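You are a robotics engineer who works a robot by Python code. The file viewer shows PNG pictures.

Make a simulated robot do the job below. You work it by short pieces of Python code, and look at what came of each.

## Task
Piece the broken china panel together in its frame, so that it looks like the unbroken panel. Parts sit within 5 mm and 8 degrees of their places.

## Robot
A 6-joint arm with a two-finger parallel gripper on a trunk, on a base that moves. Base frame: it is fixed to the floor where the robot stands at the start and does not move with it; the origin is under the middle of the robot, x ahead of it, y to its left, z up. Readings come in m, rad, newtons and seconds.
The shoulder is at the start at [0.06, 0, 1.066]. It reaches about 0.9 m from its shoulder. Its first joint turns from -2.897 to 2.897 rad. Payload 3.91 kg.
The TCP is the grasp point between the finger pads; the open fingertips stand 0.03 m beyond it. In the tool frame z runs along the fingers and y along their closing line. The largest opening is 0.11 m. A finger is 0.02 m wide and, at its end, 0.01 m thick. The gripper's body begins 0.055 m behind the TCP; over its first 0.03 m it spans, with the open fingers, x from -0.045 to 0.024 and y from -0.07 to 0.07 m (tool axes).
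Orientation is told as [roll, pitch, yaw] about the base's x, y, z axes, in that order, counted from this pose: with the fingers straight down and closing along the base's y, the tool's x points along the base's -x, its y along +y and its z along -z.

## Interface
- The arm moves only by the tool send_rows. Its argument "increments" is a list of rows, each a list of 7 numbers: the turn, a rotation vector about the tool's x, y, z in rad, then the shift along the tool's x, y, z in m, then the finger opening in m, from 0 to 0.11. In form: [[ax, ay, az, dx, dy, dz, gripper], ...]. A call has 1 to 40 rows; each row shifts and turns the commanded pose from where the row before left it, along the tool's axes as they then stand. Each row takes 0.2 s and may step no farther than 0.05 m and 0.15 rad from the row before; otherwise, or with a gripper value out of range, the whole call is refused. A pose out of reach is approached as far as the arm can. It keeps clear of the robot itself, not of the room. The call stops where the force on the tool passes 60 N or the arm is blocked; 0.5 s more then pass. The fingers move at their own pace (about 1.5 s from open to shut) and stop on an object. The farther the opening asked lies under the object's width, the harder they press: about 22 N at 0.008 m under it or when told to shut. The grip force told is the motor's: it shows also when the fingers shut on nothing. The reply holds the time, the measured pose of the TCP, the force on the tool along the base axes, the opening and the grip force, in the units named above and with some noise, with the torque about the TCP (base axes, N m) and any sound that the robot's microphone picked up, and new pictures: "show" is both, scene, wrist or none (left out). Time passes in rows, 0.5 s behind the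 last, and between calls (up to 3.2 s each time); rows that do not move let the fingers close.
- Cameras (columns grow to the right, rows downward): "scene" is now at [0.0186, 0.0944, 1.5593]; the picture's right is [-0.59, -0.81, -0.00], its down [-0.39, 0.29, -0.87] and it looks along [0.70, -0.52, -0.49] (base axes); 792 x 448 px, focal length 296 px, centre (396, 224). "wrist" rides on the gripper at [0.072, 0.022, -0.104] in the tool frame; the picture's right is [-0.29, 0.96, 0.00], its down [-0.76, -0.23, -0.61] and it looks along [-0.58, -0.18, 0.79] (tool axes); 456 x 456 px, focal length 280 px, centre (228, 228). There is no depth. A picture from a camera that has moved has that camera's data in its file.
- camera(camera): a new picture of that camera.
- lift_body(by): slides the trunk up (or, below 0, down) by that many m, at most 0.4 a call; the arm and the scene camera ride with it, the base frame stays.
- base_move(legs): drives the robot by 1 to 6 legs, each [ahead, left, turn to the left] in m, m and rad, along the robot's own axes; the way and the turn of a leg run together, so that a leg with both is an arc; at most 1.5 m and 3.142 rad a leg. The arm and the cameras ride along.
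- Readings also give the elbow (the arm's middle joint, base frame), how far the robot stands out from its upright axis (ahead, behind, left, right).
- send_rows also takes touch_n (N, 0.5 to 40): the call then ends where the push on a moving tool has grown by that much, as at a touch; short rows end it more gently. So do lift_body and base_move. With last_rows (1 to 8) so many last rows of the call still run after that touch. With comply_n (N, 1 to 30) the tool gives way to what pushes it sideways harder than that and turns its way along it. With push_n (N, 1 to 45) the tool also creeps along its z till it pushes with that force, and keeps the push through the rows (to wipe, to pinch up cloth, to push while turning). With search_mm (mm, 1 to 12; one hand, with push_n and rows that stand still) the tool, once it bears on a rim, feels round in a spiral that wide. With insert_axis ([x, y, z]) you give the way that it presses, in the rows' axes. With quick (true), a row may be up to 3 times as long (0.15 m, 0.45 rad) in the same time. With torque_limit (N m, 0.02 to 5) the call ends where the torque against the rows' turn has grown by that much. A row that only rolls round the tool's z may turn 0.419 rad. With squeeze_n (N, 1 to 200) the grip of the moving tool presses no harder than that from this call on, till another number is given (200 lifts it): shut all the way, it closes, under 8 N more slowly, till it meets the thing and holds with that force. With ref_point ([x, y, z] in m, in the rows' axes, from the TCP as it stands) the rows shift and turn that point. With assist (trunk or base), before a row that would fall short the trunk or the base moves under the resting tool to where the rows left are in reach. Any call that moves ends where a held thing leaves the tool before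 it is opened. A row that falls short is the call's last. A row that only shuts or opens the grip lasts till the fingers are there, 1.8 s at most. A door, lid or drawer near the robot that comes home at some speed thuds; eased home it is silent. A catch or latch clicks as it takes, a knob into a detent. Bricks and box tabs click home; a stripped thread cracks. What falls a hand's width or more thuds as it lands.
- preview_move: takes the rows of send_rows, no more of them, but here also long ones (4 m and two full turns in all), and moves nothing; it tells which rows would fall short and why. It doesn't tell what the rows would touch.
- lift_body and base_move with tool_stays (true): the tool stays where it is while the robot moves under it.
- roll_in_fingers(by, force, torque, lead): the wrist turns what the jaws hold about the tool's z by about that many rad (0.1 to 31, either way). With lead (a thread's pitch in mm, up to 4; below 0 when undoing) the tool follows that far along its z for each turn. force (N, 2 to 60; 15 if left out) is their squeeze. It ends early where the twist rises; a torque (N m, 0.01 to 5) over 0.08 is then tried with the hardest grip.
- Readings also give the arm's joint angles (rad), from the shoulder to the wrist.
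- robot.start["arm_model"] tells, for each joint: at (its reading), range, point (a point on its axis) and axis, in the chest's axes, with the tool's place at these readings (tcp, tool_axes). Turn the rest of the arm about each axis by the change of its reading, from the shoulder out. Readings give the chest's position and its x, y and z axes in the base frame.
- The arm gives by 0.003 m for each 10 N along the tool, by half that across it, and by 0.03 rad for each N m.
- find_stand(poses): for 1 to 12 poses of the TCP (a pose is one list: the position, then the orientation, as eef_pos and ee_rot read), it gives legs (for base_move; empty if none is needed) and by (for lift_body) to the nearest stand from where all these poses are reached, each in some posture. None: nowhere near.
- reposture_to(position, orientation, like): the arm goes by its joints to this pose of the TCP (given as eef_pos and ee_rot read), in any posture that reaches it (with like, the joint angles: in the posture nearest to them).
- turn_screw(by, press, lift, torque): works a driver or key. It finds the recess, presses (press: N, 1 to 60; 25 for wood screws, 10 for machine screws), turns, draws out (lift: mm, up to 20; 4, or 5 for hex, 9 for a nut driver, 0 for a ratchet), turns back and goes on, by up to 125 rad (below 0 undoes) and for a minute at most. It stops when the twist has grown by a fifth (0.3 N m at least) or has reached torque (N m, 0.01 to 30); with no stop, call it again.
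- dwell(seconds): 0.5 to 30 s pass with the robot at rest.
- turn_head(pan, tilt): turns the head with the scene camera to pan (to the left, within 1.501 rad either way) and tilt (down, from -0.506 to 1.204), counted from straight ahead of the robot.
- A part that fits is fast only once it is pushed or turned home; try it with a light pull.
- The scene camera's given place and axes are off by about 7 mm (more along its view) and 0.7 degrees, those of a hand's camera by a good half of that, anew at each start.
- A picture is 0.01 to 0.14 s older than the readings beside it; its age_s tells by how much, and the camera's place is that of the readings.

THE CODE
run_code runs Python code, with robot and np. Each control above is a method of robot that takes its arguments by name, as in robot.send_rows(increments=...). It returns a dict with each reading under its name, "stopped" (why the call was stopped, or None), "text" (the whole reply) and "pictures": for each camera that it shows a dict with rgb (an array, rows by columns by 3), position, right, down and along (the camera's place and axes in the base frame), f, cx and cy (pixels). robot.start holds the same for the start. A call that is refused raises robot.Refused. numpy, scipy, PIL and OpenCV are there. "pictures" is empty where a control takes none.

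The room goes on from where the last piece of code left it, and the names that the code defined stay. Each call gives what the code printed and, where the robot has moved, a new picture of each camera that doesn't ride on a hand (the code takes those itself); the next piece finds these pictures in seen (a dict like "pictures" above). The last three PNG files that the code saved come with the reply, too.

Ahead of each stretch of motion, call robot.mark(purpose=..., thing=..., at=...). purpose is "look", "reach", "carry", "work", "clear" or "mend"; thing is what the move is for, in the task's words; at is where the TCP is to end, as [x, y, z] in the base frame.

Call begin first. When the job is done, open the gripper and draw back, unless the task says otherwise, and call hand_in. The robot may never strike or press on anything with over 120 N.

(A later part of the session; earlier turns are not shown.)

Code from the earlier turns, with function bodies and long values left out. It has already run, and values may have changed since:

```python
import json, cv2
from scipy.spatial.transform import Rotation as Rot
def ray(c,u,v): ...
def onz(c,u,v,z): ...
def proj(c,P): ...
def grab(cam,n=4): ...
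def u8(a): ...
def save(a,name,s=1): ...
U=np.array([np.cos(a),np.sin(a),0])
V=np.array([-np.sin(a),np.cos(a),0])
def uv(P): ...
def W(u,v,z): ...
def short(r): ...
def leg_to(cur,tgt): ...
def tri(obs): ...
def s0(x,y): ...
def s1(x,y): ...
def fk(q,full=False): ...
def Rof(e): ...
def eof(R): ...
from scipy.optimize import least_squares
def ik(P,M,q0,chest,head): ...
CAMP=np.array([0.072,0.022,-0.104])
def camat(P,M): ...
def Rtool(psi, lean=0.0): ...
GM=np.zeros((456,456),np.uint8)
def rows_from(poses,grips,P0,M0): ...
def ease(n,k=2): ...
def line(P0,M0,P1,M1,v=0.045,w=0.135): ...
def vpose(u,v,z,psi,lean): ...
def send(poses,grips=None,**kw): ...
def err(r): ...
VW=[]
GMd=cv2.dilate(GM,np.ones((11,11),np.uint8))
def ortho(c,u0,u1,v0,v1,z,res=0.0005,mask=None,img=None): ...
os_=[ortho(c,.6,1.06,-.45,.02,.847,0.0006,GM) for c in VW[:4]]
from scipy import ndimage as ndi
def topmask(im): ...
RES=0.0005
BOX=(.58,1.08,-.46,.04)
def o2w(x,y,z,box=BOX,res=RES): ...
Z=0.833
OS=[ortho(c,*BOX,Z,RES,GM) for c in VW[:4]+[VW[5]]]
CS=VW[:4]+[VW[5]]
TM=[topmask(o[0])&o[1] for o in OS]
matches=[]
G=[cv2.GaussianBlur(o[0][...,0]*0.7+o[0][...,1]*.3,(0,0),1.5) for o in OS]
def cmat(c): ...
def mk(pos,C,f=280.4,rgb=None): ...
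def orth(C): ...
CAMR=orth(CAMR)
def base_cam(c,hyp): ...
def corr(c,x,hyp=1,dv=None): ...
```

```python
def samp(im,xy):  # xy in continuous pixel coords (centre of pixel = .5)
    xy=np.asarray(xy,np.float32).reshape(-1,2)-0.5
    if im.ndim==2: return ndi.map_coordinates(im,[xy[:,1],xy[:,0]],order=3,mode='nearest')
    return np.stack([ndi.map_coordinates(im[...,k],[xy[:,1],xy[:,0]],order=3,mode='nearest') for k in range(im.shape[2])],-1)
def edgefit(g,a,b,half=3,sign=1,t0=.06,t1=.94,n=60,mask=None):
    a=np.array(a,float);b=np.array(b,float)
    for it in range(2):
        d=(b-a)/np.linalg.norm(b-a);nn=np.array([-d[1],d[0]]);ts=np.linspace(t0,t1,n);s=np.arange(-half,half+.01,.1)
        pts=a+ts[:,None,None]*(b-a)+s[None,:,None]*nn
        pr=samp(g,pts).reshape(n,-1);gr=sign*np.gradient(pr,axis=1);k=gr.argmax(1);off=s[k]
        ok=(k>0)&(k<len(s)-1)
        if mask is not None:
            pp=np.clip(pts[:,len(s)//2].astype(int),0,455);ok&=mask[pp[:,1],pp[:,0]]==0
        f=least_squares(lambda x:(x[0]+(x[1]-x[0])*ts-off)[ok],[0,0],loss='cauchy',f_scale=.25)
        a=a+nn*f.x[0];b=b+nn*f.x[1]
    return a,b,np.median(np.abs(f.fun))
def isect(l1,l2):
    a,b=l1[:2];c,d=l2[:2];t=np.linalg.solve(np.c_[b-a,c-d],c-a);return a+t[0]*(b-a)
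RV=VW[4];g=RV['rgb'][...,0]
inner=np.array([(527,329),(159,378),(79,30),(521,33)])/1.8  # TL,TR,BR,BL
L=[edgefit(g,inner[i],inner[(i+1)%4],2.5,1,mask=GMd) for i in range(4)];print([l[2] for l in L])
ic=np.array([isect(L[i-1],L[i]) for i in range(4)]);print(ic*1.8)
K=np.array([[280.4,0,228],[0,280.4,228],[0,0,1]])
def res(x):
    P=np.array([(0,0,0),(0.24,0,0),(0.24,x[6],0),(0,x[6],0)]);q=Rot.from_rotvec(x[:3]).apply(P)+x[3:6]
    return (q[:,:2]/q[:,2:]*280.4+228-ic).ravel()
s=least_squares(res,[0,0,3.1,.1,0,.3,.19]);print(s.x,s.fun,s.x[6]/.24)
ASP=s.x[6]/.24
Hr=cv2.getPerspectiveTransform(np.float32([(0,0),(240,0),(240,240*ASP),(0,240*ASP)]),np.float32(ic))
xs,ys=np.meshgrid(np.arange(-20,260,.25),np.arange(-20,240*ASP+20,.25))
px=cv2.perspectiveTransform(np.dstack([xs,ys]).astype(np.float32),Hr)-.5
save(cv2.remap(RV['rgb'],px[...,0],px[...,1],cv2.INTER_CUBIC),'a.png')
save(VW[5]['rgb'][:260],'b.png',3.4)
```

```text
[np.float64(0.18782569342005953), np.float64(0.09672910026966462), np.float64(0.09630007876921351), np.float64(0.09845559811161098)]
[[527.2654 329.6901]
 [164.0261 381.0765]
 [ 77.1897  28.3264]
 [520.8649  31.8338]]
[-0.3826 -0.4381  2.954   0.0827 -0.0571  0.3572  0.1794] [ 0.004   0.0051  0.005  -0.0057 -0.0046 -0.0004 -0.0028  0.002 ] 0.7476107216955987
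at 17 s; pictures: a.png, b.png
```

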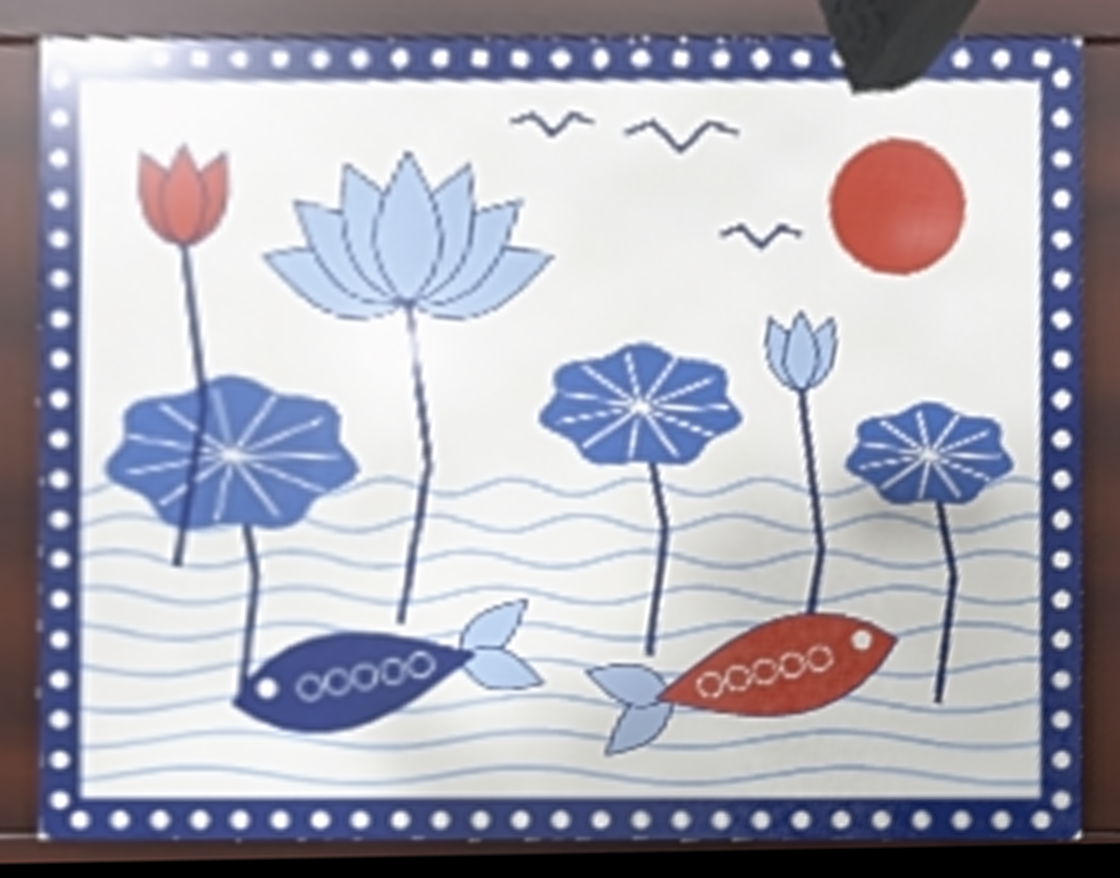

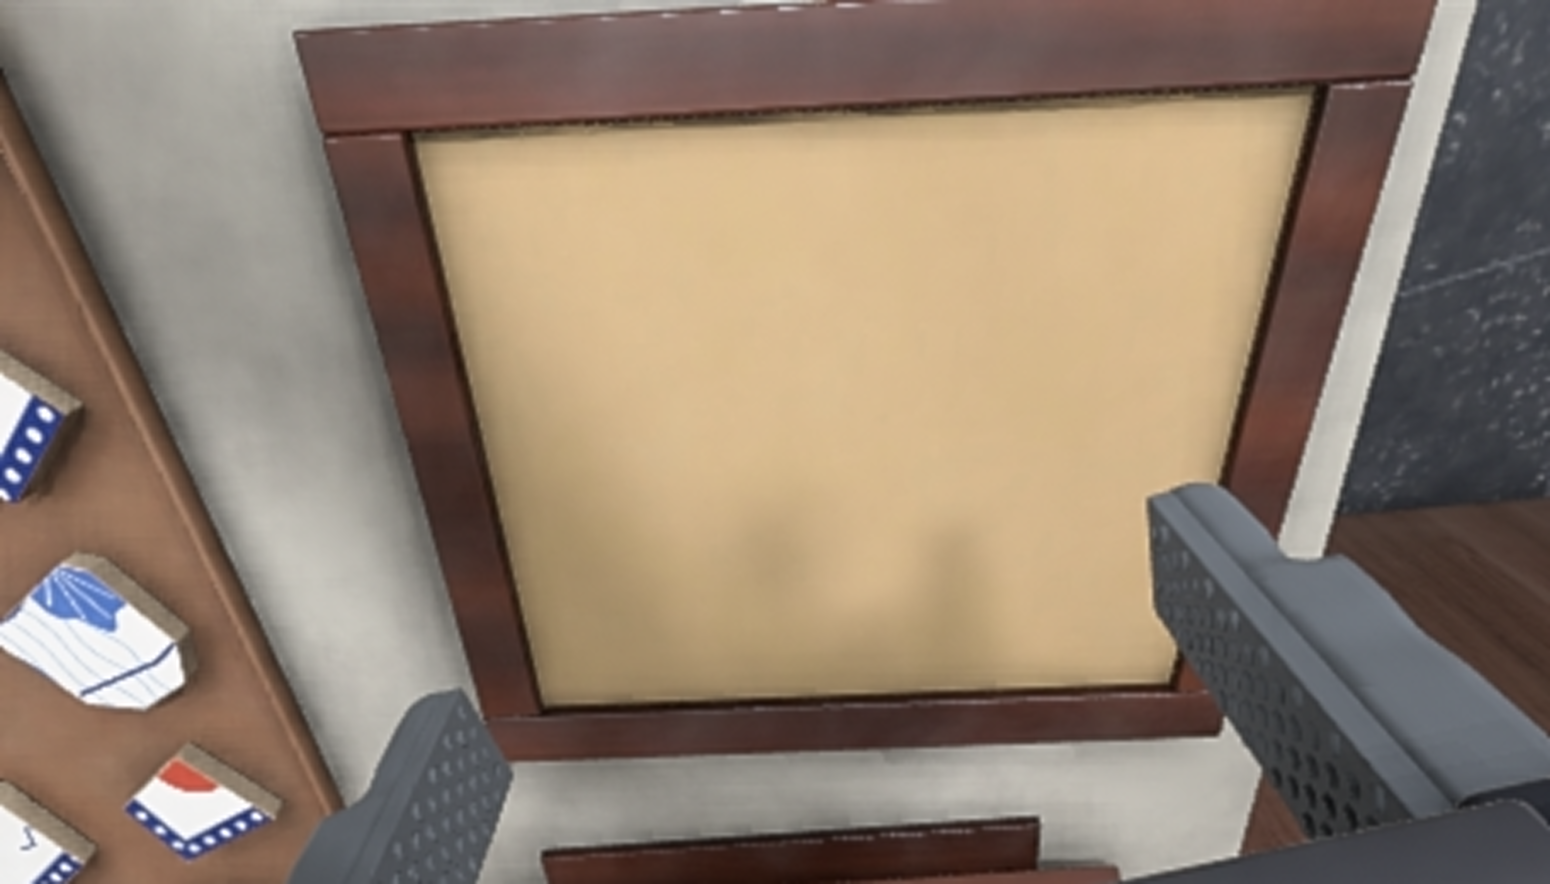

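```python
dots=[(x,5) for x in range(10,251,10)]+[(x,195) for x in range(10,251,10)]+[(5,y) for y in range(20,181,10)]+[(255,y) for y in range(20,181,10)]
dots=np.array([d for d in dots if not (d[1]==5 and (d[0]<45 or 185<d[0]<235)) and d not in((250,5),(10,195),(250,195),(5,20))],float)
Hr=cv2.getPerspectiveTransform(np.float32([(10,10),(250,10),(250,190),(10,190)]),np.float32(ic))
def hp(H,p): p=np.asarray(p,float);q=p@H[:,:2].T+H[:,2];return q[...,:2]/q[...,2:]
for it in range(3):
    gx,gy=np.meshgrid(np.arange(-3.8,3.81,.2),np.arange(-3.8,3.81,.2));m=gx**2+gy**2<3.8**2;off=np.c_[gx[m],gy[m]];obs=[]
    for d in dots:
        val=samp(RV['rgb'][...,0],hp(Hr,d+off));w=np.clip(val-(val.min()*.6+val.max()*.4),0,None);obs.append(hp(Hr,d+(off*w[:,None]).sum(0)/w.sum()))
    obs=np.array(obs);Hr,_=cv2.findHomography(dots,obs,0)
print('dot rms px',np.sqrt(((hp(Hr,dots)-obs)**2).mean()),hp(np.linalg.inv(Hr),ic))
RR=4 # px per mm
xs,ys=np.meshgrid((np.arange(300*RR)+.5)/RR-20,(np.arange(240*RR)+.5)/RR-20)
px=(hp(Hr,np.dstack([xs,ys]))-.5).astype(np.float32)
REF=cv2.remap(RV['rgb'],px[...,0],px[...,1],cv2.INTER_CUBIC)
# mend glare and the hidden bit of border with the regular pattern
def putcopy(x0,x1,y0,y1,dx,dy):
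    REF[(y0+20)*RR:(y1+20)*RR,(x0+20)*RR:(x1+20)*RR]=REF[(y0+20+dy)*RR:(y1+20+dy)*RR,(x0+20+dx)*RR:(x1+20+dx)*RR].copy()
putcopy(190,240,-5,16,-120,0)
REF[15*RR:45*RR,15*RR:45*RR]=REF[15*RR:45*RR,255*RR:285*RR][:,::-1].copy()
REF[15*RR:36*RR,45*RR:85*RR]=REF[15*RR:36*RR,95*RR:135*RR].copy()
# flat-field by the white glaze
wh=((REF.min(2)>150)&(np.abs(REF[...,2]-REF[...,0])<12)&(xs>11)&(xs<249)&(ys>11)&(ys<189));wh=ndi.binary_erosion(wh,iterations=3).astype(np.float32)
Wf=cv2.GaussianBlur(REF*wh[...,None],(0,0),30)/(cv2.GaussianBlur(wh,(0,0),30)[...,None]+1e-6)
Wf=np.where(cv2.GaussianBlur(wh,(0,0),30)[...,None]>1e-3,Wf,225)
REFN=REF/Wf;inside=(xs>0)&(xs<260)&(ys>0)&(ys<200)
idx=ndi.distance_transform_edt(~((xs>1.2)&(xs<258.8)&(ys>1.2)&(ys<198.8)),return_distances=False,return_indices=True);REFN=REFN[idx[0],idx[1]].astype(np.float32)
save(REFN*235,'a.png')
# combined camera pose estimate
def base_cam(c,hyp,_b=base_cam):
    if hyp!=0: return _b(c,hyp)
    a=[_b(c,h) for h in (1,2,3)];w=(.4,.25,.35);wr=(.5,.1,.4)
    return sum(k*x[0] for k,x in zip(w,a)),orth(sum(k*x[1] for k,x in zip(wr,a)))
def res(x):
    cs=[corr(c,x[1:7],0,x[7+6*i:13+6*i]) for i,c in enumerate(CS)];z=Z+x[0]*1e-3
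    e=[(onz(cs[i],*a,z)-onz(cs[j],*b,z))[:2]*1000/0.1 for i,j,a,b in matches]
    return np.r_[np.ravel(e),x[1:4]/5,x[4:7]/3,x[7:]/.5]
s=least_squares(res,np.zeros(37));print(s.x[:7],s.cost,s.x[7:].reshape(-1,6).round(2))
MX=s.x[1:7].copy();ZT=Z+s.x[0]*1e-3;CC=[corr(c,MX,0,s.x[7+6*i:13+6*i]) for i,c in enumerate(CS)]
```

```text
dot rms px 0.05103729539144726 [[ 10.2999  10.4692]
 [249.7066  10.436 ]
 [249.7424 189.556 ]
 [ 10.1542 189.5893]]
[ 3.7965 -3.4827  3.9593  3.3451 -1.3945 -3.2709 -2.3129] 9.695948661614668 [[ 0.21 -0.15  0.11  0.23  0.23  0.43]
 [ 0.06  0.33  0.14 -0.07  0.18  0.02]
 [-0.08 -0.25  0.04  0.13 -0.26 -0.4 ]
 [-0.21 -0.   -0.3  -0.3  -0.37 -0.06]
 [ 0.02  0.01 -0.01  0.02  0.22  0.02]]
at 17 s; pictures: a.png
```

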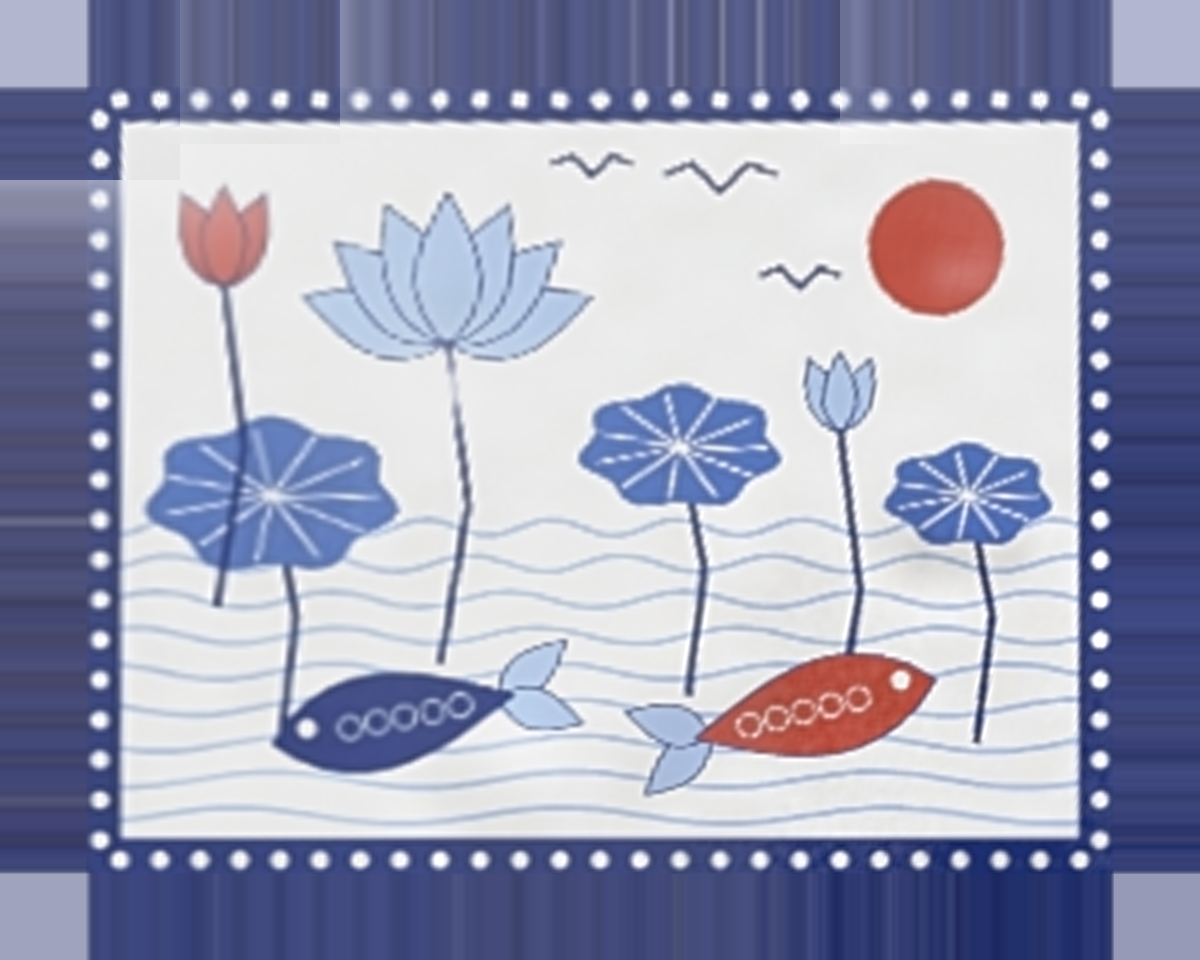

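```python
# counter-plane coordinates in mm: X to the right (-v), Y toward the robot (-u)
def XY2W(p,z): p=np.asarray(p,float);return -p[...,1:2]*1e-3*U-p[...,0:1]*1e-3*V+np.array([0,0,z])
def W2XY(P): P=np.asarray(P);return np.stack([-P@V,-P@U],-1)*1000
def rot2(a): return np.array([[np.cos(a),-np.sin(a)],[np.sin(a),np.cos(a)]])
def patch(c,cen,z,half=48,res=.25):
    g=np.arange(-half,half,res)+res/2;XYg=np.dstack(np.meshgrid(g+cen[0],g+cen[1]))
    px=(proj(c,XY2W(XYg,z))-.5).astype(np.float32)
    im=cv2.remap(c['rgb'].astype(np.float32),px[...,0],px[...,1],cv2.INTER_CUBIC)
    ok=(px.min(2)>0)&(px.max(2)<455)&(cv2.remap(GM,px[...,0],px[...,1],cv2.INTER_NEAREST)==0)
    return im,ok,XYg
cen0=[(95,110),(235,110),(452,120),(620,115),(92,255),(255,240),(412,255),(587,260),(95,405),(250,405),(432,410),(585,400),(95,540),(285,540),(430,540),(600,520),(90,680),(225,680),(365,680),(593,680)]
cen0=[np.array([-(.02-x*.0006),-(1.06-y*.0006)])*1000 for x,y in cen0]
SH=[]
for k,c0 in enumerate(cen0):
    opts=[]
    for i,c in enumerate(CC):
        cen=W2XY(onz(c,*proj(CS[i],XY2W(c0,.847)),ZT)) if 1 else c0
        im,ok,XYg=patch(c,cen,ZT)
        if ok.mean()<.2: continue
        r_,g_,b_=[im[...,n] for n in range(3)]
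        m=(((b_-r_)>3)&(b_>50)|((im.min(2)>140)&((r_-b_)<0.09*r_))|((r_-g_>75)&(r_>1.7*g_)))&ok
        m=ndi.binary_opening(ndi.binary_fill_holes(ndi.binary_closing(m,iterations=7)),iterations=3)
        lab,n=ndi.label(m)
        if n==0: continue
        cnt=np.bincount(lab[132:252,132:252].ravel(),minlength=n+1);cnt[0]=0
        if cnt.max()<500: continue
        m=lab==cnt.argmax();cut=(ndi.binary_dilation(m,iterations=9)&~ok).sum()
        pp=proj(c,XY2W(np.array([cen,cen+[1,0],cen+[0,1]]),ZT));dens=abs(np.cross(pp[1]-pp[0],pp[2]-pp[0]))
        opts.append(dict(view=i,im=im,m=m,XY=XYg,cut=cut,dens=dens,area=m.sum()/16,ok=ok))
    opts.sort(key=lambda o:(o['cut']>0,-o['dens'] if o['cut']==0 else o['cut']))
    o=opts[0];SH.append(dict(o,opts=opts));print(k,[(o['view'],int(o['cut']),round(o['dens'],2),int(o['area'])) for o in opts])
print(sum(s['area'] for s in SH))
tiles=[]
for k,s in enumerate(SH):
    t=u8(s['im']).copy();cv2.drawContours(t,cv2.findContours(s['m'].astype(np.uint8),0,1)[0],-1,(0,255,0),1);cv2.putText(t,str(k),(5,30),0,1,(255,255,0),2);tiles.append(t)
save(np.vstack([np.hstack(tiles[i:i+4]) for i in range(0,20,4)]),'b.png',.8)
```

```text
0 [(2, 0, np.float64(0.58), 2608), (4, 1205, np.float64(0.23), 487)]
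1 [(2, 0, np.float64(0.55), 2724), (4, 0, np.float64(0.22), 2780), (1, 1687, np.float64(0.65), 1996)]
2 [(1, 0, np.float64(0.54), 2890), (2, 976, np.float64(0.53), 2509)]
3 [(1, 0, np.float64(0.46), 2684), (2, 940, np.float64(0.48), 2481)]
4 [(2, 0, np.float64(1.2), 2013), (4, 0, np.float64(0.33), 1940)]
5 [(1, 0, np.float64(1.21), 3061), (2, 0, np.float64(1.02), 3081), (4, 1805, np.float64(0.3), 1351), (3, 2302, np.float64(0.31), 1247)]
6 [(1, 0, np.float64(1.09), 2195), (2, 0, np.float64(1.02), 2184), (3, 2092, np.float64(0.31), 2020)]
7 [(1, 0, np.float64(0.91), 2350), (0, 2010, np.float64(0.33), 1078)]
8 [(3, 0, np.float64(0.54), 2976), (4, 463, np.float64(0.5), 2934)]
9 [(3, 0, np.float64(0.51), 1664), (2, 1594, np.float64(2.86), 865)]
10 [(0, 0, np.float64(0.58), 2269), (2, 1623, np.float64(2.6), 1106), (1, 2018, np.float64(2.78), 780)]
11 [(1, 0, np.float64(2.04), 2393), (0, 0, np.float64(0.5), 2410), (3, 0, np.float64(0.44), 2440)]
12 [(3, 0, np.float64(0.87), 2211)]
13 [(0, 0, np.float64(1.03), 2277), (3, 0, np.float64(0.8), 2301)]
14 [(3, 0, np.float64(0.75), 2419), (0, 1162, np.float64(0.92), 2261)]
15 [(0, 0, np.float64(0.75), 2987), (3, 1681, np.float64(0.65), 2653)]
16 [(3, 0, np.float64(1.59), 2892)]
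17 [(3, 0, np.float64(1.47), 2781)]
18 [(3, 0, np.float64(1.36), 2329), (0, 1401, np.float64(1.79), 2244)]
19 [(0, 0, np.float64(1.44), 2337)]
50069.0625
at 17 s; pictures: b.png
```

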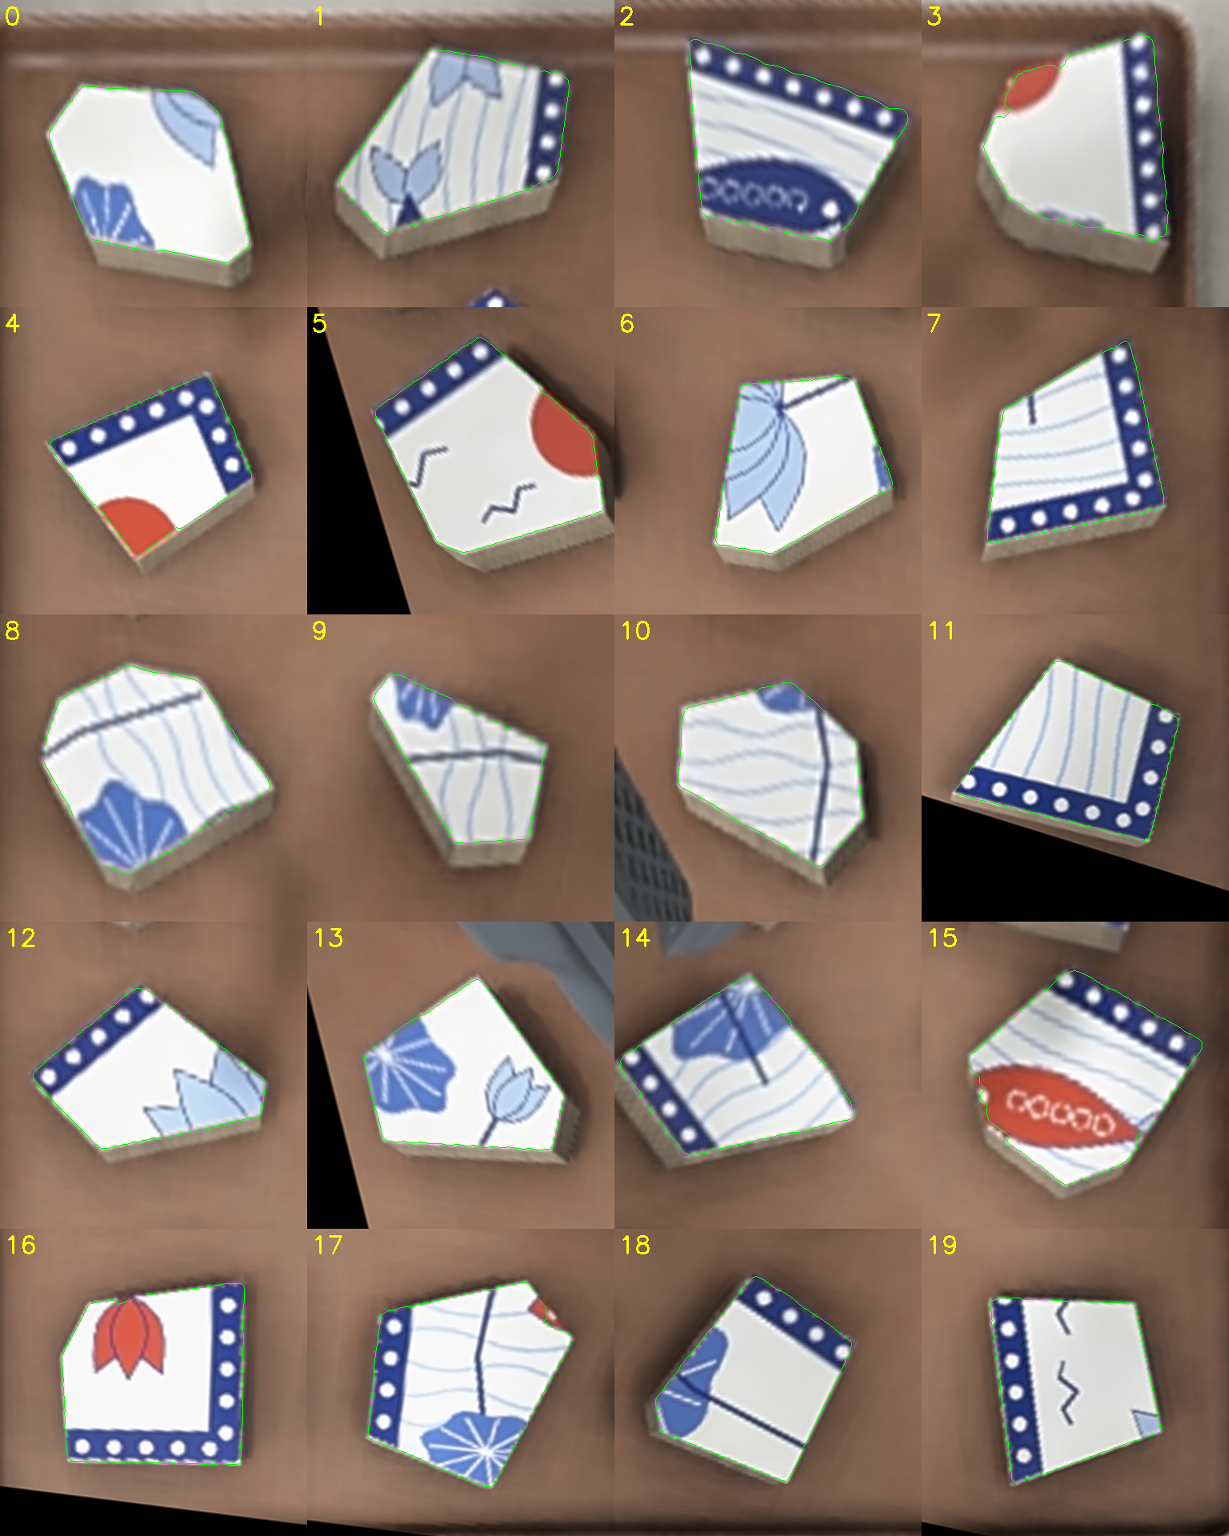

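```python
REFB=cv2.GaussianBlur(REFN,(0,0),1.5)
REFC=cv2.resize(cv2.GaussianBlur(REFN,(0,0),3),(300,240),interpolation=cv2.INTER_AREA)
def refs(p,im=None):
    im=REFB if im is None else im
    q=((np.asarray(p)+20)*RR-.5);return np.stack([ndi.map_coordinates(im[...,k],[q[:,1],q[:,0]],order=1,mode='nearest') for k in range(3)],-1)
for k,s in enumerate(SH):
    im=s['im'];m=s['m'];wv=np.percentile(im[m],85,axis=0);imn=(im/wv).astype(np.float32)
    cen=s['XY'][m].mean(0);s['cen']=cen;cp=(cen-s['XY'][0,0])*4
    me=ndi.binary_erosion(m,iterations=6).astype(np.float32);ib=cv2.GaussianBlur(imn,(0,0),3);cands=[]
    for a in np.arange(0,360,3):
        Rm=rot2(np.radians(a));A=np.c_[Rm/4,np.array([50,50])-Rm@cp/4]
        t=cv2.warpAffine(ib,A,(100,100));tm=(cv2.warpAffine(me,A,(100,100))>.5)
        ys_,xs_=np.nonzero(tm);x0,x1,y0,y1=xs_.min(),xs_.max()+1,ys_.min(),ys_.max()+1
        sc=cv2.matchTemplate(REFC[17:223,17:283],t[y0:y1,x0:x1],cv2.TM_SQDIFF,mask=np.dstack([tm[y0:y1,x0:x1]]*3).astype(np.float32))/tm.sum()
        iy,ix=np.unravel_index(sc.argmin(),sc.shape);cands.append((sc.min(),a,ix-3+50-x0+.5,iy-3+50-y0+.5))
    cands.sort();b=cands[0];sec=next(c for c in cands if np.hypot(c[2]-b[2],c[3]-b[3])>6 or abs((c[1]-b[1]+180)%360-180)>20)
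    mm=ndi.binary_erosion(m,iterations=7);mm[1::2]=False;mm[:,1::2]=False
    loc=s['XY'][mm]-cen;val=cv2.GaussianBlur(imn,(0,0),1.5)[mm]
    def f(x,sc=None):
        rv=refs(loc@rot2(x[2]/40).T*(1+(x[3]/40 if sc is None else sc))+x[:2]);e=[]
        for ch in range(3):
            A=np.c_[val[:,ch],np.ones(len(loc)),loc/30];e.append(A@np.linalg.lstsq(A,rv[:,ch],rcond=None)[0]-rv[:,ch])
        return np.concatenate(e)
    o=least_squares(f,[b[2],b[3],np.radians(b[1])*40,0],diff_step=None,jac='3-point',x_scale=1)
    o2=least_squares(lambda x:f(x,0),o.x[:3],jac='3-point')
    s['tp']=o2.x[:2];s['ta']=o2.x[2]/40;s['imn']=imn;s['scale']=o.x[3]/40
    print(k,np.round(b,3),'2nd',round(sec[0],3),'|',o2.x[:2].round(2),round(np.degrees(s['ta']),1),'scale',round(o.x[3]/40,4),'rms',round(np.sqrt(2*o.cost/len(o.fun)),3))
def assemble():
    can=np.zeros((240*4,300*4,3),np.float32)
    for k,s in enumerate(SH):
        Rm=rot2(s['ta']);cp=(s['cen']-s['XY'][0,0])*4;A=np.c_[Rm,(s['tp']+20)*4-.5-Rm@cp]
        m=cv2.warpAffine(s['m'].astype(np.float32),A,(1200,960))>.5;can[m]=cv2.warpAffine(s['imn'],A,(1200,960))[m]*230
    can=u8(can).copy();cv2.rectangle(can,(80,80),(1120,880),(0,255,0))
    for k,s in enumerate(SH): cv2.putText(can,str(k),tuple(((s['tp']+20)*4-[15,-10]).astype(int).tolist()),0,1,(0,150,0),2)
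    return can
save(assemble(),'a.png',1.3)
```

```text
0 [  0.005 279.    126.5    73.5  ] 2nd 0.027 | [126.52  73.62] 278.7 scale 0.0034 rms 0.028
1 [  0.007  84.    127.5   167.5  ] 2nd 0.049 | [127.19 167.36] 82.8 scale 0.004 rms 0.034
2 [  0.014 162.     77.5   176.5  ] 2nd 0.082 | [ 77.16 177.01] 161.2 scale 0.0013 rms 0.042
3 [  0.017   3.    236.5    70.5  ] 2nd 0.037 | [236.65  69.97] 4.5 scale -0.0021 rms 0.043
4 [  0.017  24.    233.5    19.5  ] 2nd 0.056 | [233.88  19.94] 23.2 scale 0.0051 rms 0.027
5 [  0.013  36.    184.5    32.5  ] 2nd 0.059 | [184.47  32.12] 35.0 scale 0.0019 rms 0.028
6 [  0.007 108.     74.5    66.5  ] 2nd 0.025 | [74.66 66.28] 107.0 scale -0.0013 rms 0.034
7 [  0.008  12.    235.5   177.5  ] 2nd 0.012 | [235.35 177.14] 11.8 scale 0.0018 rms 0.03
8 [  0.003 117.     78.5   120.5  ] 2nd 0.034 | [ 78.53 120.29] 117.4 scale 0.0018 rms 0.032
9 [  0.008  87.    191.5   116.5  ] 2nd 0.051 | [191.32 116.66] 87.0 scale -0.0008 rms 0.048
10 [  0.004 357.    139.5   123.5  ] 2nd 0.025 | [139.68 123.76] 358.5 scale 0.0019 rms 0.031
11 [  0.021  75.     21.5   171.5  ] 2nd 0.026 | [ 21.33 171.73] 75.9 scale 0.001 rms 0.04
12 [ 0.011 39.    84.5   24.5  ] 2nd 0.025 | [84.01 24.59] 39.5 scale 0.0034 rms 0.033
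13 [  0.002 324.    174.5    83.5  ] 2nd 0.033 | [174.64  83.69] 324.2 scale 0.0032 rms 0.03
14 [  0.01  36.    27.5  123.5 ] 2nd 0.054 | [ 27.83 123.25] 36.4 scale 0.0024 rms 0.022
15 [  0.017 150.    180.5   171.5  ] 2nd 0.095 | [181.02 171.24] 150.5 scale 0.0005 rms 0.054
16 [  0.028 180.     26.5    26.5  ] 2nd 0.049 | [26.7  26.47] 179.0 scale 0.0061 rms 0.054
17 [  0.007 174.    231.5   126.5  ] 2nd 0.066 | [231.69 126.31] 173.8 scale 0.0023 rms 0.043
18 [  0.015 237.     28.5    77.5  ] 2nd 0.079 | [28.12 77.21] 235.6 scale 0.004 rms 0.029
19 [  0.015  96.    131.5    22.5  ] 2nd 0.021 | [131.47  22.28] 97.0 scale 0.0036 rms 0.031
at 17 s; pictures: a.png
```

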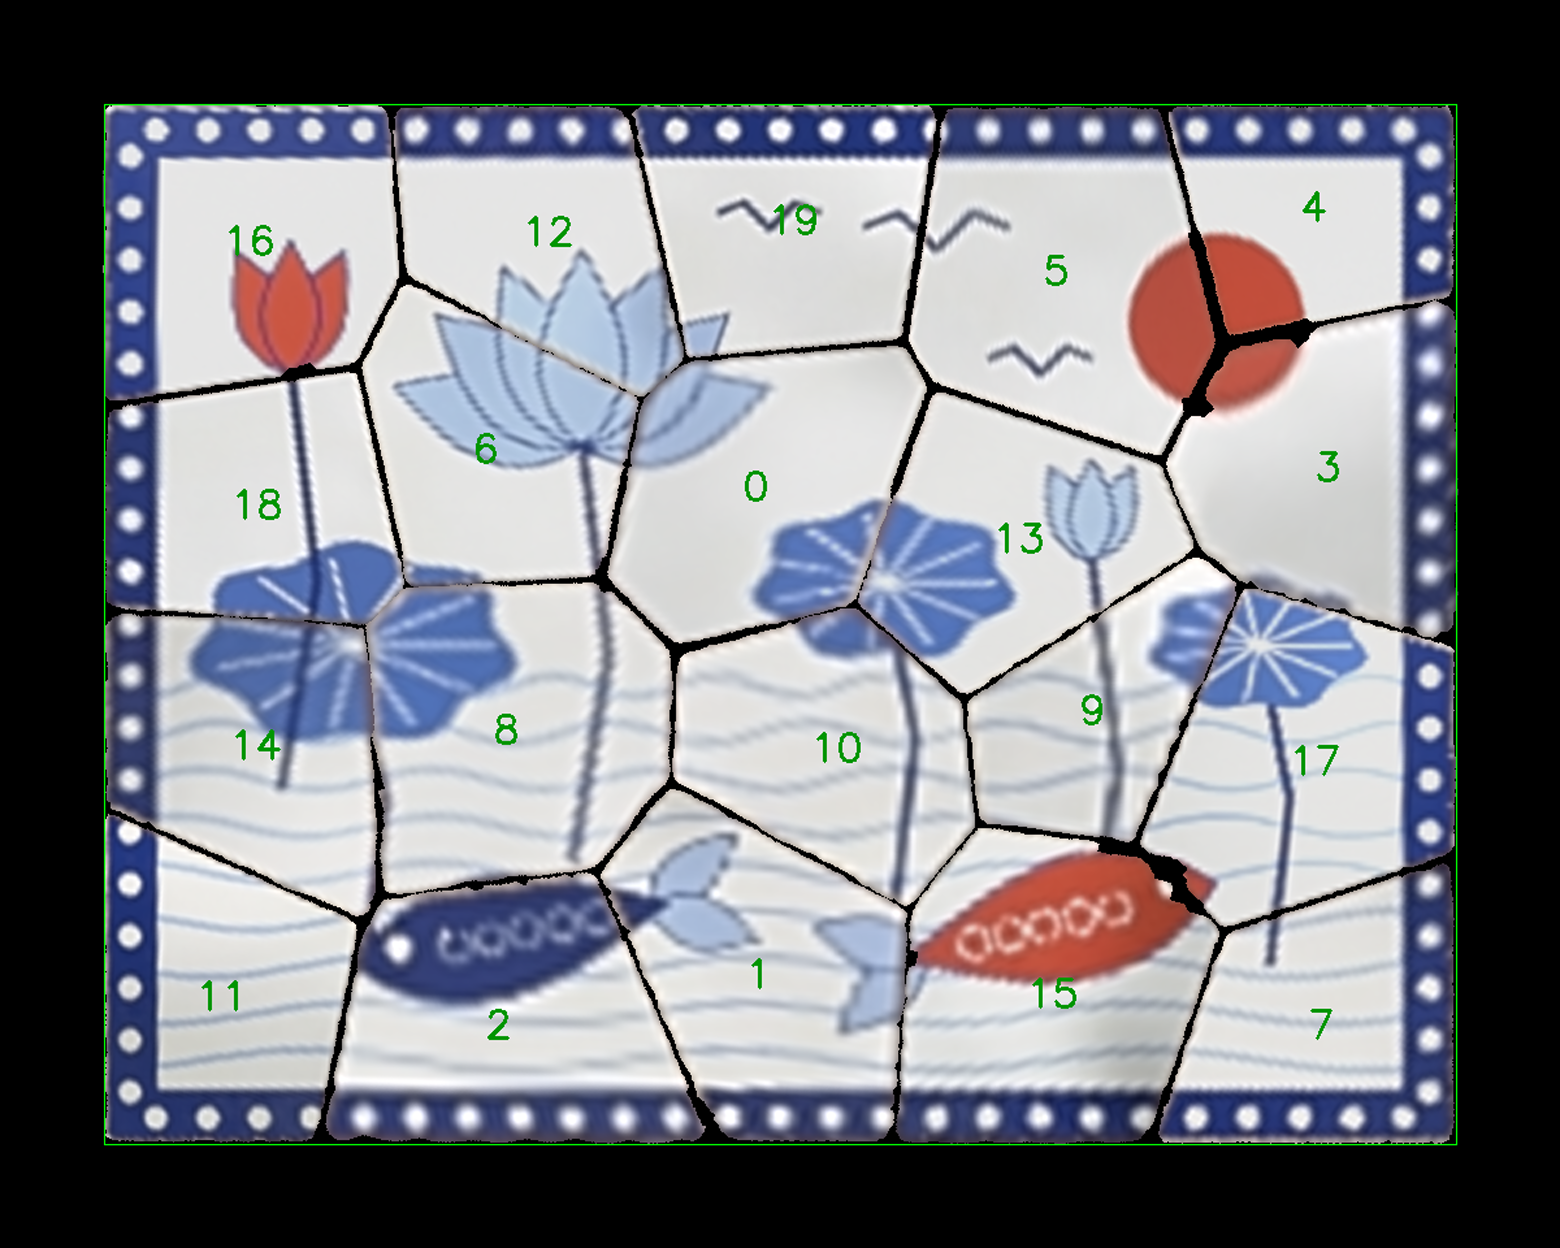

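```python
for s in SH:
    cn=max(cv2.findContours(s['m'].astype(np.uint8),0,1)[0],key=len)[:,0,:]
    s['cont']=(s['XY'][cn[:,1],cn[:,0]]-s['cen'])@rot2(s['ta']).T+s['tp']
def dists(seeds,k,p):
    o=np.delete(seeds,k,0);n=o-seeds[k];L=np.linalg.norm(n,axis=1);n=n/L[:,None]
    return (((o+seeds[k])/2*n).sum(1)-p@n.T)
def res(x):
    sd=x[:40].reshape(20,2);e=[]
    for k,s in enumerate(SH):
        p=s['cont'][::3];d=dists(sd,k,p).min(1)-x[40];b=np.min([p[:,0],260-p[:,0],p[:,1],200-p[:,1]],0)-x[41]
        e.append(np.minimum(d,b))
    return np.concatenate(e)
o=least_squares(res,np.r_[np.ravel([s['tp'] for s in SH]),.7,.7]);o=least_squares(res,o.x,loss='soft_l1',f_scale=.2)
print(o.x[40:],np.sqrt(np.mean(o.fun**2)),np.median(np.abs(o.fun)));SEED=o.x[:40].reshape(20,2)
def clip(poly,n,d):
    out=[]
    for i in range(len(poly)):
        a,b=poly[i],poly[(i+1)%len(poly)];fa,fb=a@n-d,b@n-d
        if fa<=0: out.append(a)
        if fa*fb<0: out.append(a+(b-a)*fa/(fa-fb))
    return np.array(out)
def cell(k,ins,insb):
    poly=np.array([(insb,insb),(260-insb,insb),(260-insb,200-insb),(insb,200-insb)],float)
    for j in range(20):
        if j!=k:
            n=SEED[j]-SEED[k];n=n/np.linalg.norm(n);poly=clip(poly,n,(SEED[j]+SEED[k])/2@n-ins)
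    return poly
def centroid(p):
    q=np.roll(p,-1,0);c=p[:,0]*q[:,1]-q[:,0]*p[:,1];return ((p+q)*c[:,None]).sum(0)/(3*c.sum())
POLY=[cell(k,.8,.8) for k in range(20)];COM=np.array([centroid(p) for p in POLY])
can=assemble()
for p in POLY: cv2.polylines(can,[((p+20)*4*16-8).astype(np.int32)],True,(255,0,255),1,cv2.LINE_AA,4)
save(can,'a.png',1.3)
# tray pose of each piece: XY = rot(a) @ (panel - COM) + c
for k,s in enumerate(SH):
    s['a']=-s['ta'];s['c']=s['cen']+rot2(s['a'])@(COM[k]-s['tp'])
def pXY(k,p,c=None,a=None): return (np.asarray(p)-COM[k])@rot2(SH[k]['a'] if a is None else a).T+(SH[k]['c'] if c is None else c)
# side profiles for the thickness
import matplotlib
```

```text
[0.5887 0.4897] 0.38162570651573974 0.16360127355674575
Traceback (most recent call last):
  File "code21", line 40, in <module>
    import matplotlib
ModuleNotFoundError: No module named 'matplotlib'
at 17 s; pictures: a.png
```

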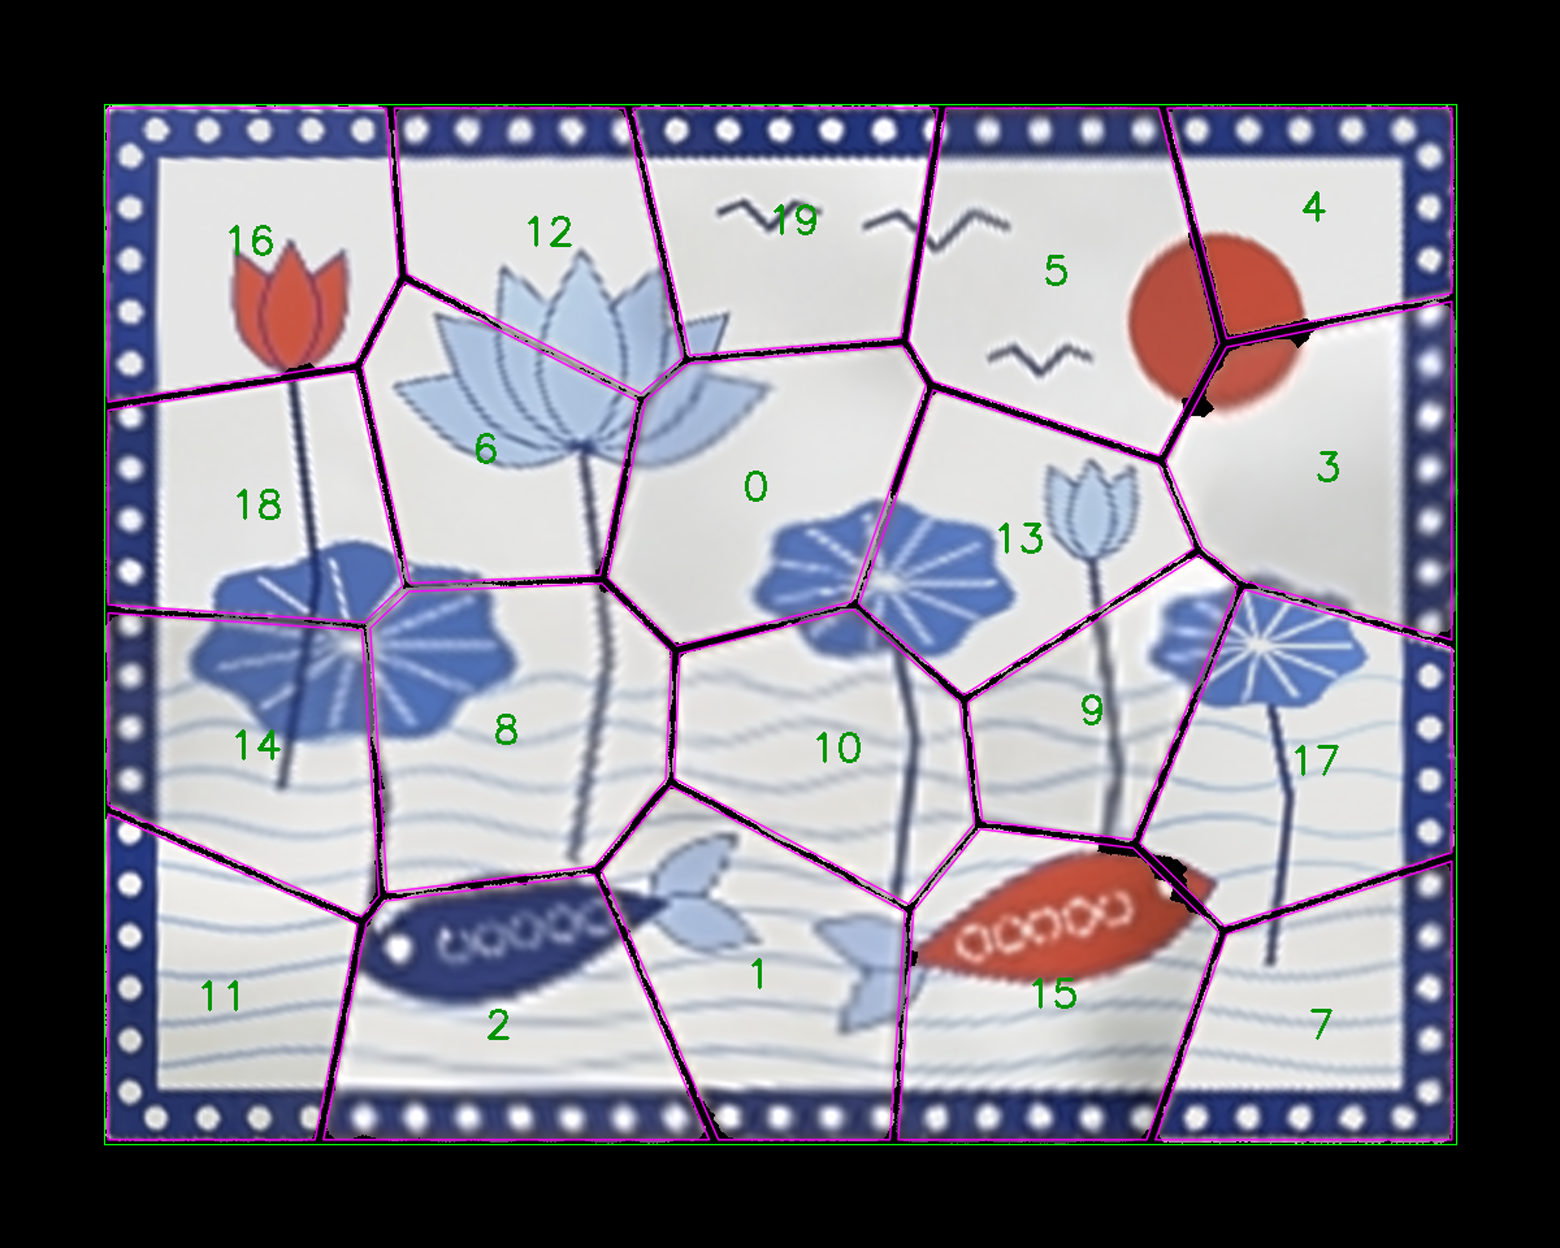

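```python
ZT=0.8363
ds=np.arange(-3,20,.25);prof=[]
for k,s in enumerate(SH):
    c=CC[s['view']];P=pXY(k,POLY[k]);cxy=W2XY(c['position'])
    for i in range(len(P)):
        a,b=P[i],P[(i+1)%len(P)];L=np.linalg.norm(b-a);n=np.array([(b-a)[1],-(b-a)[0]])/L
        t=(cxy-(a+b)/2)@n/((c['position'][2]-ZT)*1000)
        if t>0.45 and L>25:
            pts=XY2W(np.linspace(a,b,21)[5:-5],ZT+.0005)[None]-ds[:,None,None]*1e-3*np.array([0,0,1])
            pr=samp(c['rgb'],proj(c,pts)).reshape(len(ds),-1,3).mean(1);q=pr[:,1]/pr[:,0];g=np.gradient(q);g2=np.gradient(pr[:,1])
            prof.append(pr);print(k,i,round(t,2),'hue edge',ds[24+g[24:].argmin()],'lum edge',ds[28+g2[28:].argmin()],'top',ds[np.abs(g2[:28]).argmax()])
c=CC[4];im,ok=ortho(c,.65,.96,.06,.46,0.83,0.00025);save(im,'a.png',1)
```

```text
0 1 0.7 hue edge 12.0 lum edge 11.25 top 0.75
1 1 0.71 hue edge 12.5 lum edge 11.75 top 0.5
2 3 0.8 hue edge 11.75 lum edge 11.25 top -0.75
3 1 0.9 hue edge 12.75 lum edge 12.0 top 1.0
5 3 0.68 hue edge 12.25 lum edge 11.75 top 0.75
6 2 0.53 hue edge 12.5 lum edge 12.0 top 0.75
7 1 0.46 hue edge 12.75 lum edge 12.0 top -0.75
8 4 0.64 hue edge 11.75 lum edge 11.25 top -2.25
9 1 0.47 hue edge 13.25 lum edge 12.5 top 1.0
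10 0 0.46 hue edge 13.0 lum edge 12.5 top 0.75
14 2 0.6 hue edge 13.0 lum edge 12.5 top -0.5
at 17 s; pictures: a.png
```

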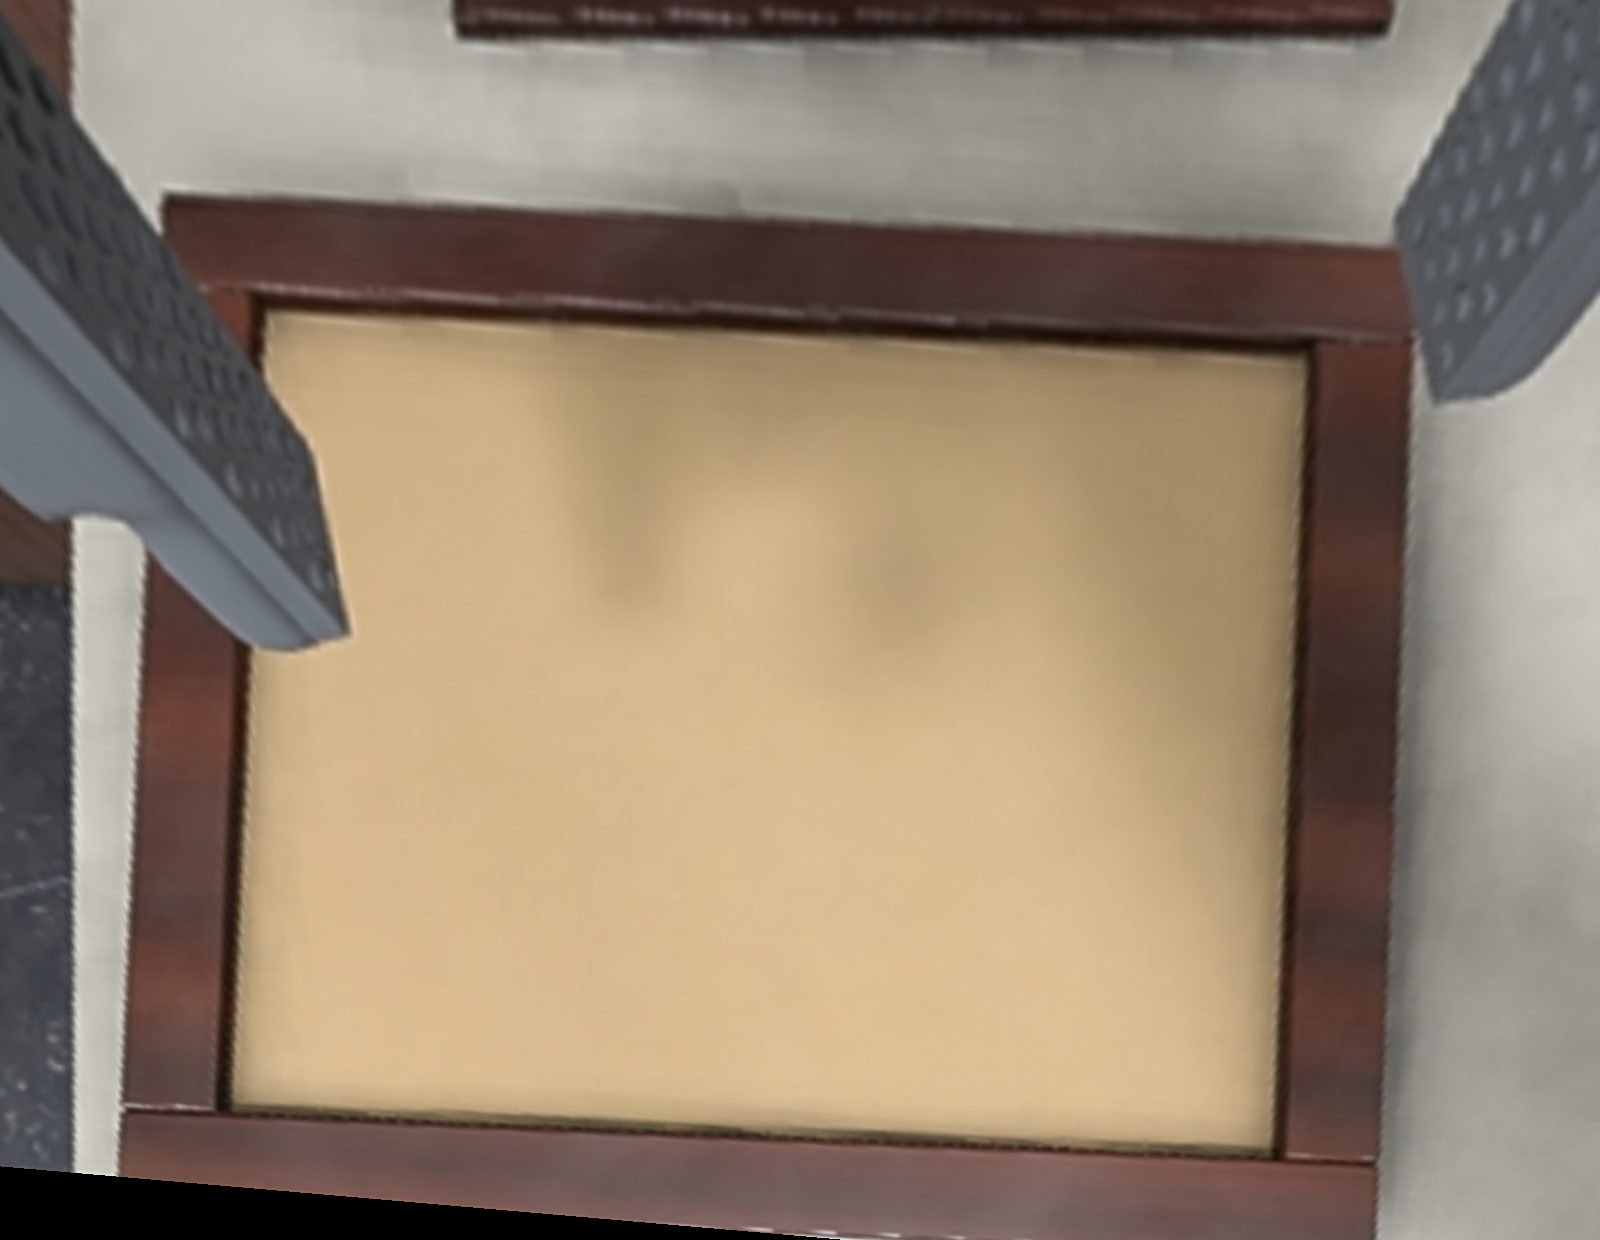

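```python
TH=0.012
c=CC[4];g=c['rgb'][...,1]
cor0=[proj(c,W(.96-y*.00025,.46-x*.00025,.83)) for x,y in [(265,311),(1306,355),(1274,1153),(231,1108)]]
L=[edgefit(g,cor0[i],cor0[(i+1)%4],2.5,1,mask=GMd) for i in range(4)];print([round(l[2],3) for l in L])
fc=np.array([isect(L[i-1],L[i]) for i in range(4)])
for z in (.826,.828,.83,.832):
    q=np.array([W2XY(onz(c,*p_,z)) for p_ in fc]);d=np.roll(q,-1,0)-q
    print(z,q.mean(0),np.linalg.norm(d,axis=1),np.degrees(np.arctan2(d[:,1],d[:,0])))
def toolcam(x): return mk(CAMP+CAMR@x[3:6]*1e-3,CAMR@Rot.from_rotvec(x[:3]*1e-3).as_matrix())
im=cv2.resize(u8((VW[5]['rgb']/255)**.7*255),None,fx=8,fy=8,interpolation=cv2.INTER_CUBIC)
for x,col in ((np.zeros(6),(255,0,0)),(MX,(0,255,0))):
    for sy in (1,-1):
        p_=proj(toolcam(x),np.array([(.01,sy*.055,-.02),(.01,sy*.055,.03),(-.01,sy*.055,.03),(-.01,sy*.055,-.02)]));print(p_[1:3].ravel())
        cv2.polylines(im,[(p_*8).astype(np.int32)],False,col,1)
save(np.hstack([im[180*8:290*8,70*8:170*8],im[125*8:235*8,320*8:420*8]]),'a.png')
```

```text
[np.float64(0.106), np.float64(0.096), np.float64(0.251), np.float64(0.099)]
0.826 [-268.0468 -779.059 ] [263.4986 200.3574 263.5733 200.2375] [   2.4678   92.4836 -177.5061  -87.4951]
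0.828 [-267.9339 -778.3498] [261.9448 199.176  262.019  199.0567] [   2.4678   92.4836 -177.5061  -87.4951]
0.83 [-267.8209 -777.6405] [260.391  197.9945 260.4648 197.876 ] [   2.4678   92.4836 -177.5061  -87.4951]
0.832 [-267.708  -776.9313] [258.8372 196.8131 258.9106 196.6952] [   2.4678   92.4836 -177.5061  -87.4951]
[329.5051 142.3737 332.4891 177.8381]
[127.721  198.4336 144.3484 225.9304]
[329.2093 149.1132 332.1254 183.4095]
[130.3044 203.9664 146.598  230.652 ]
at 17 s; pictures: a.png
```

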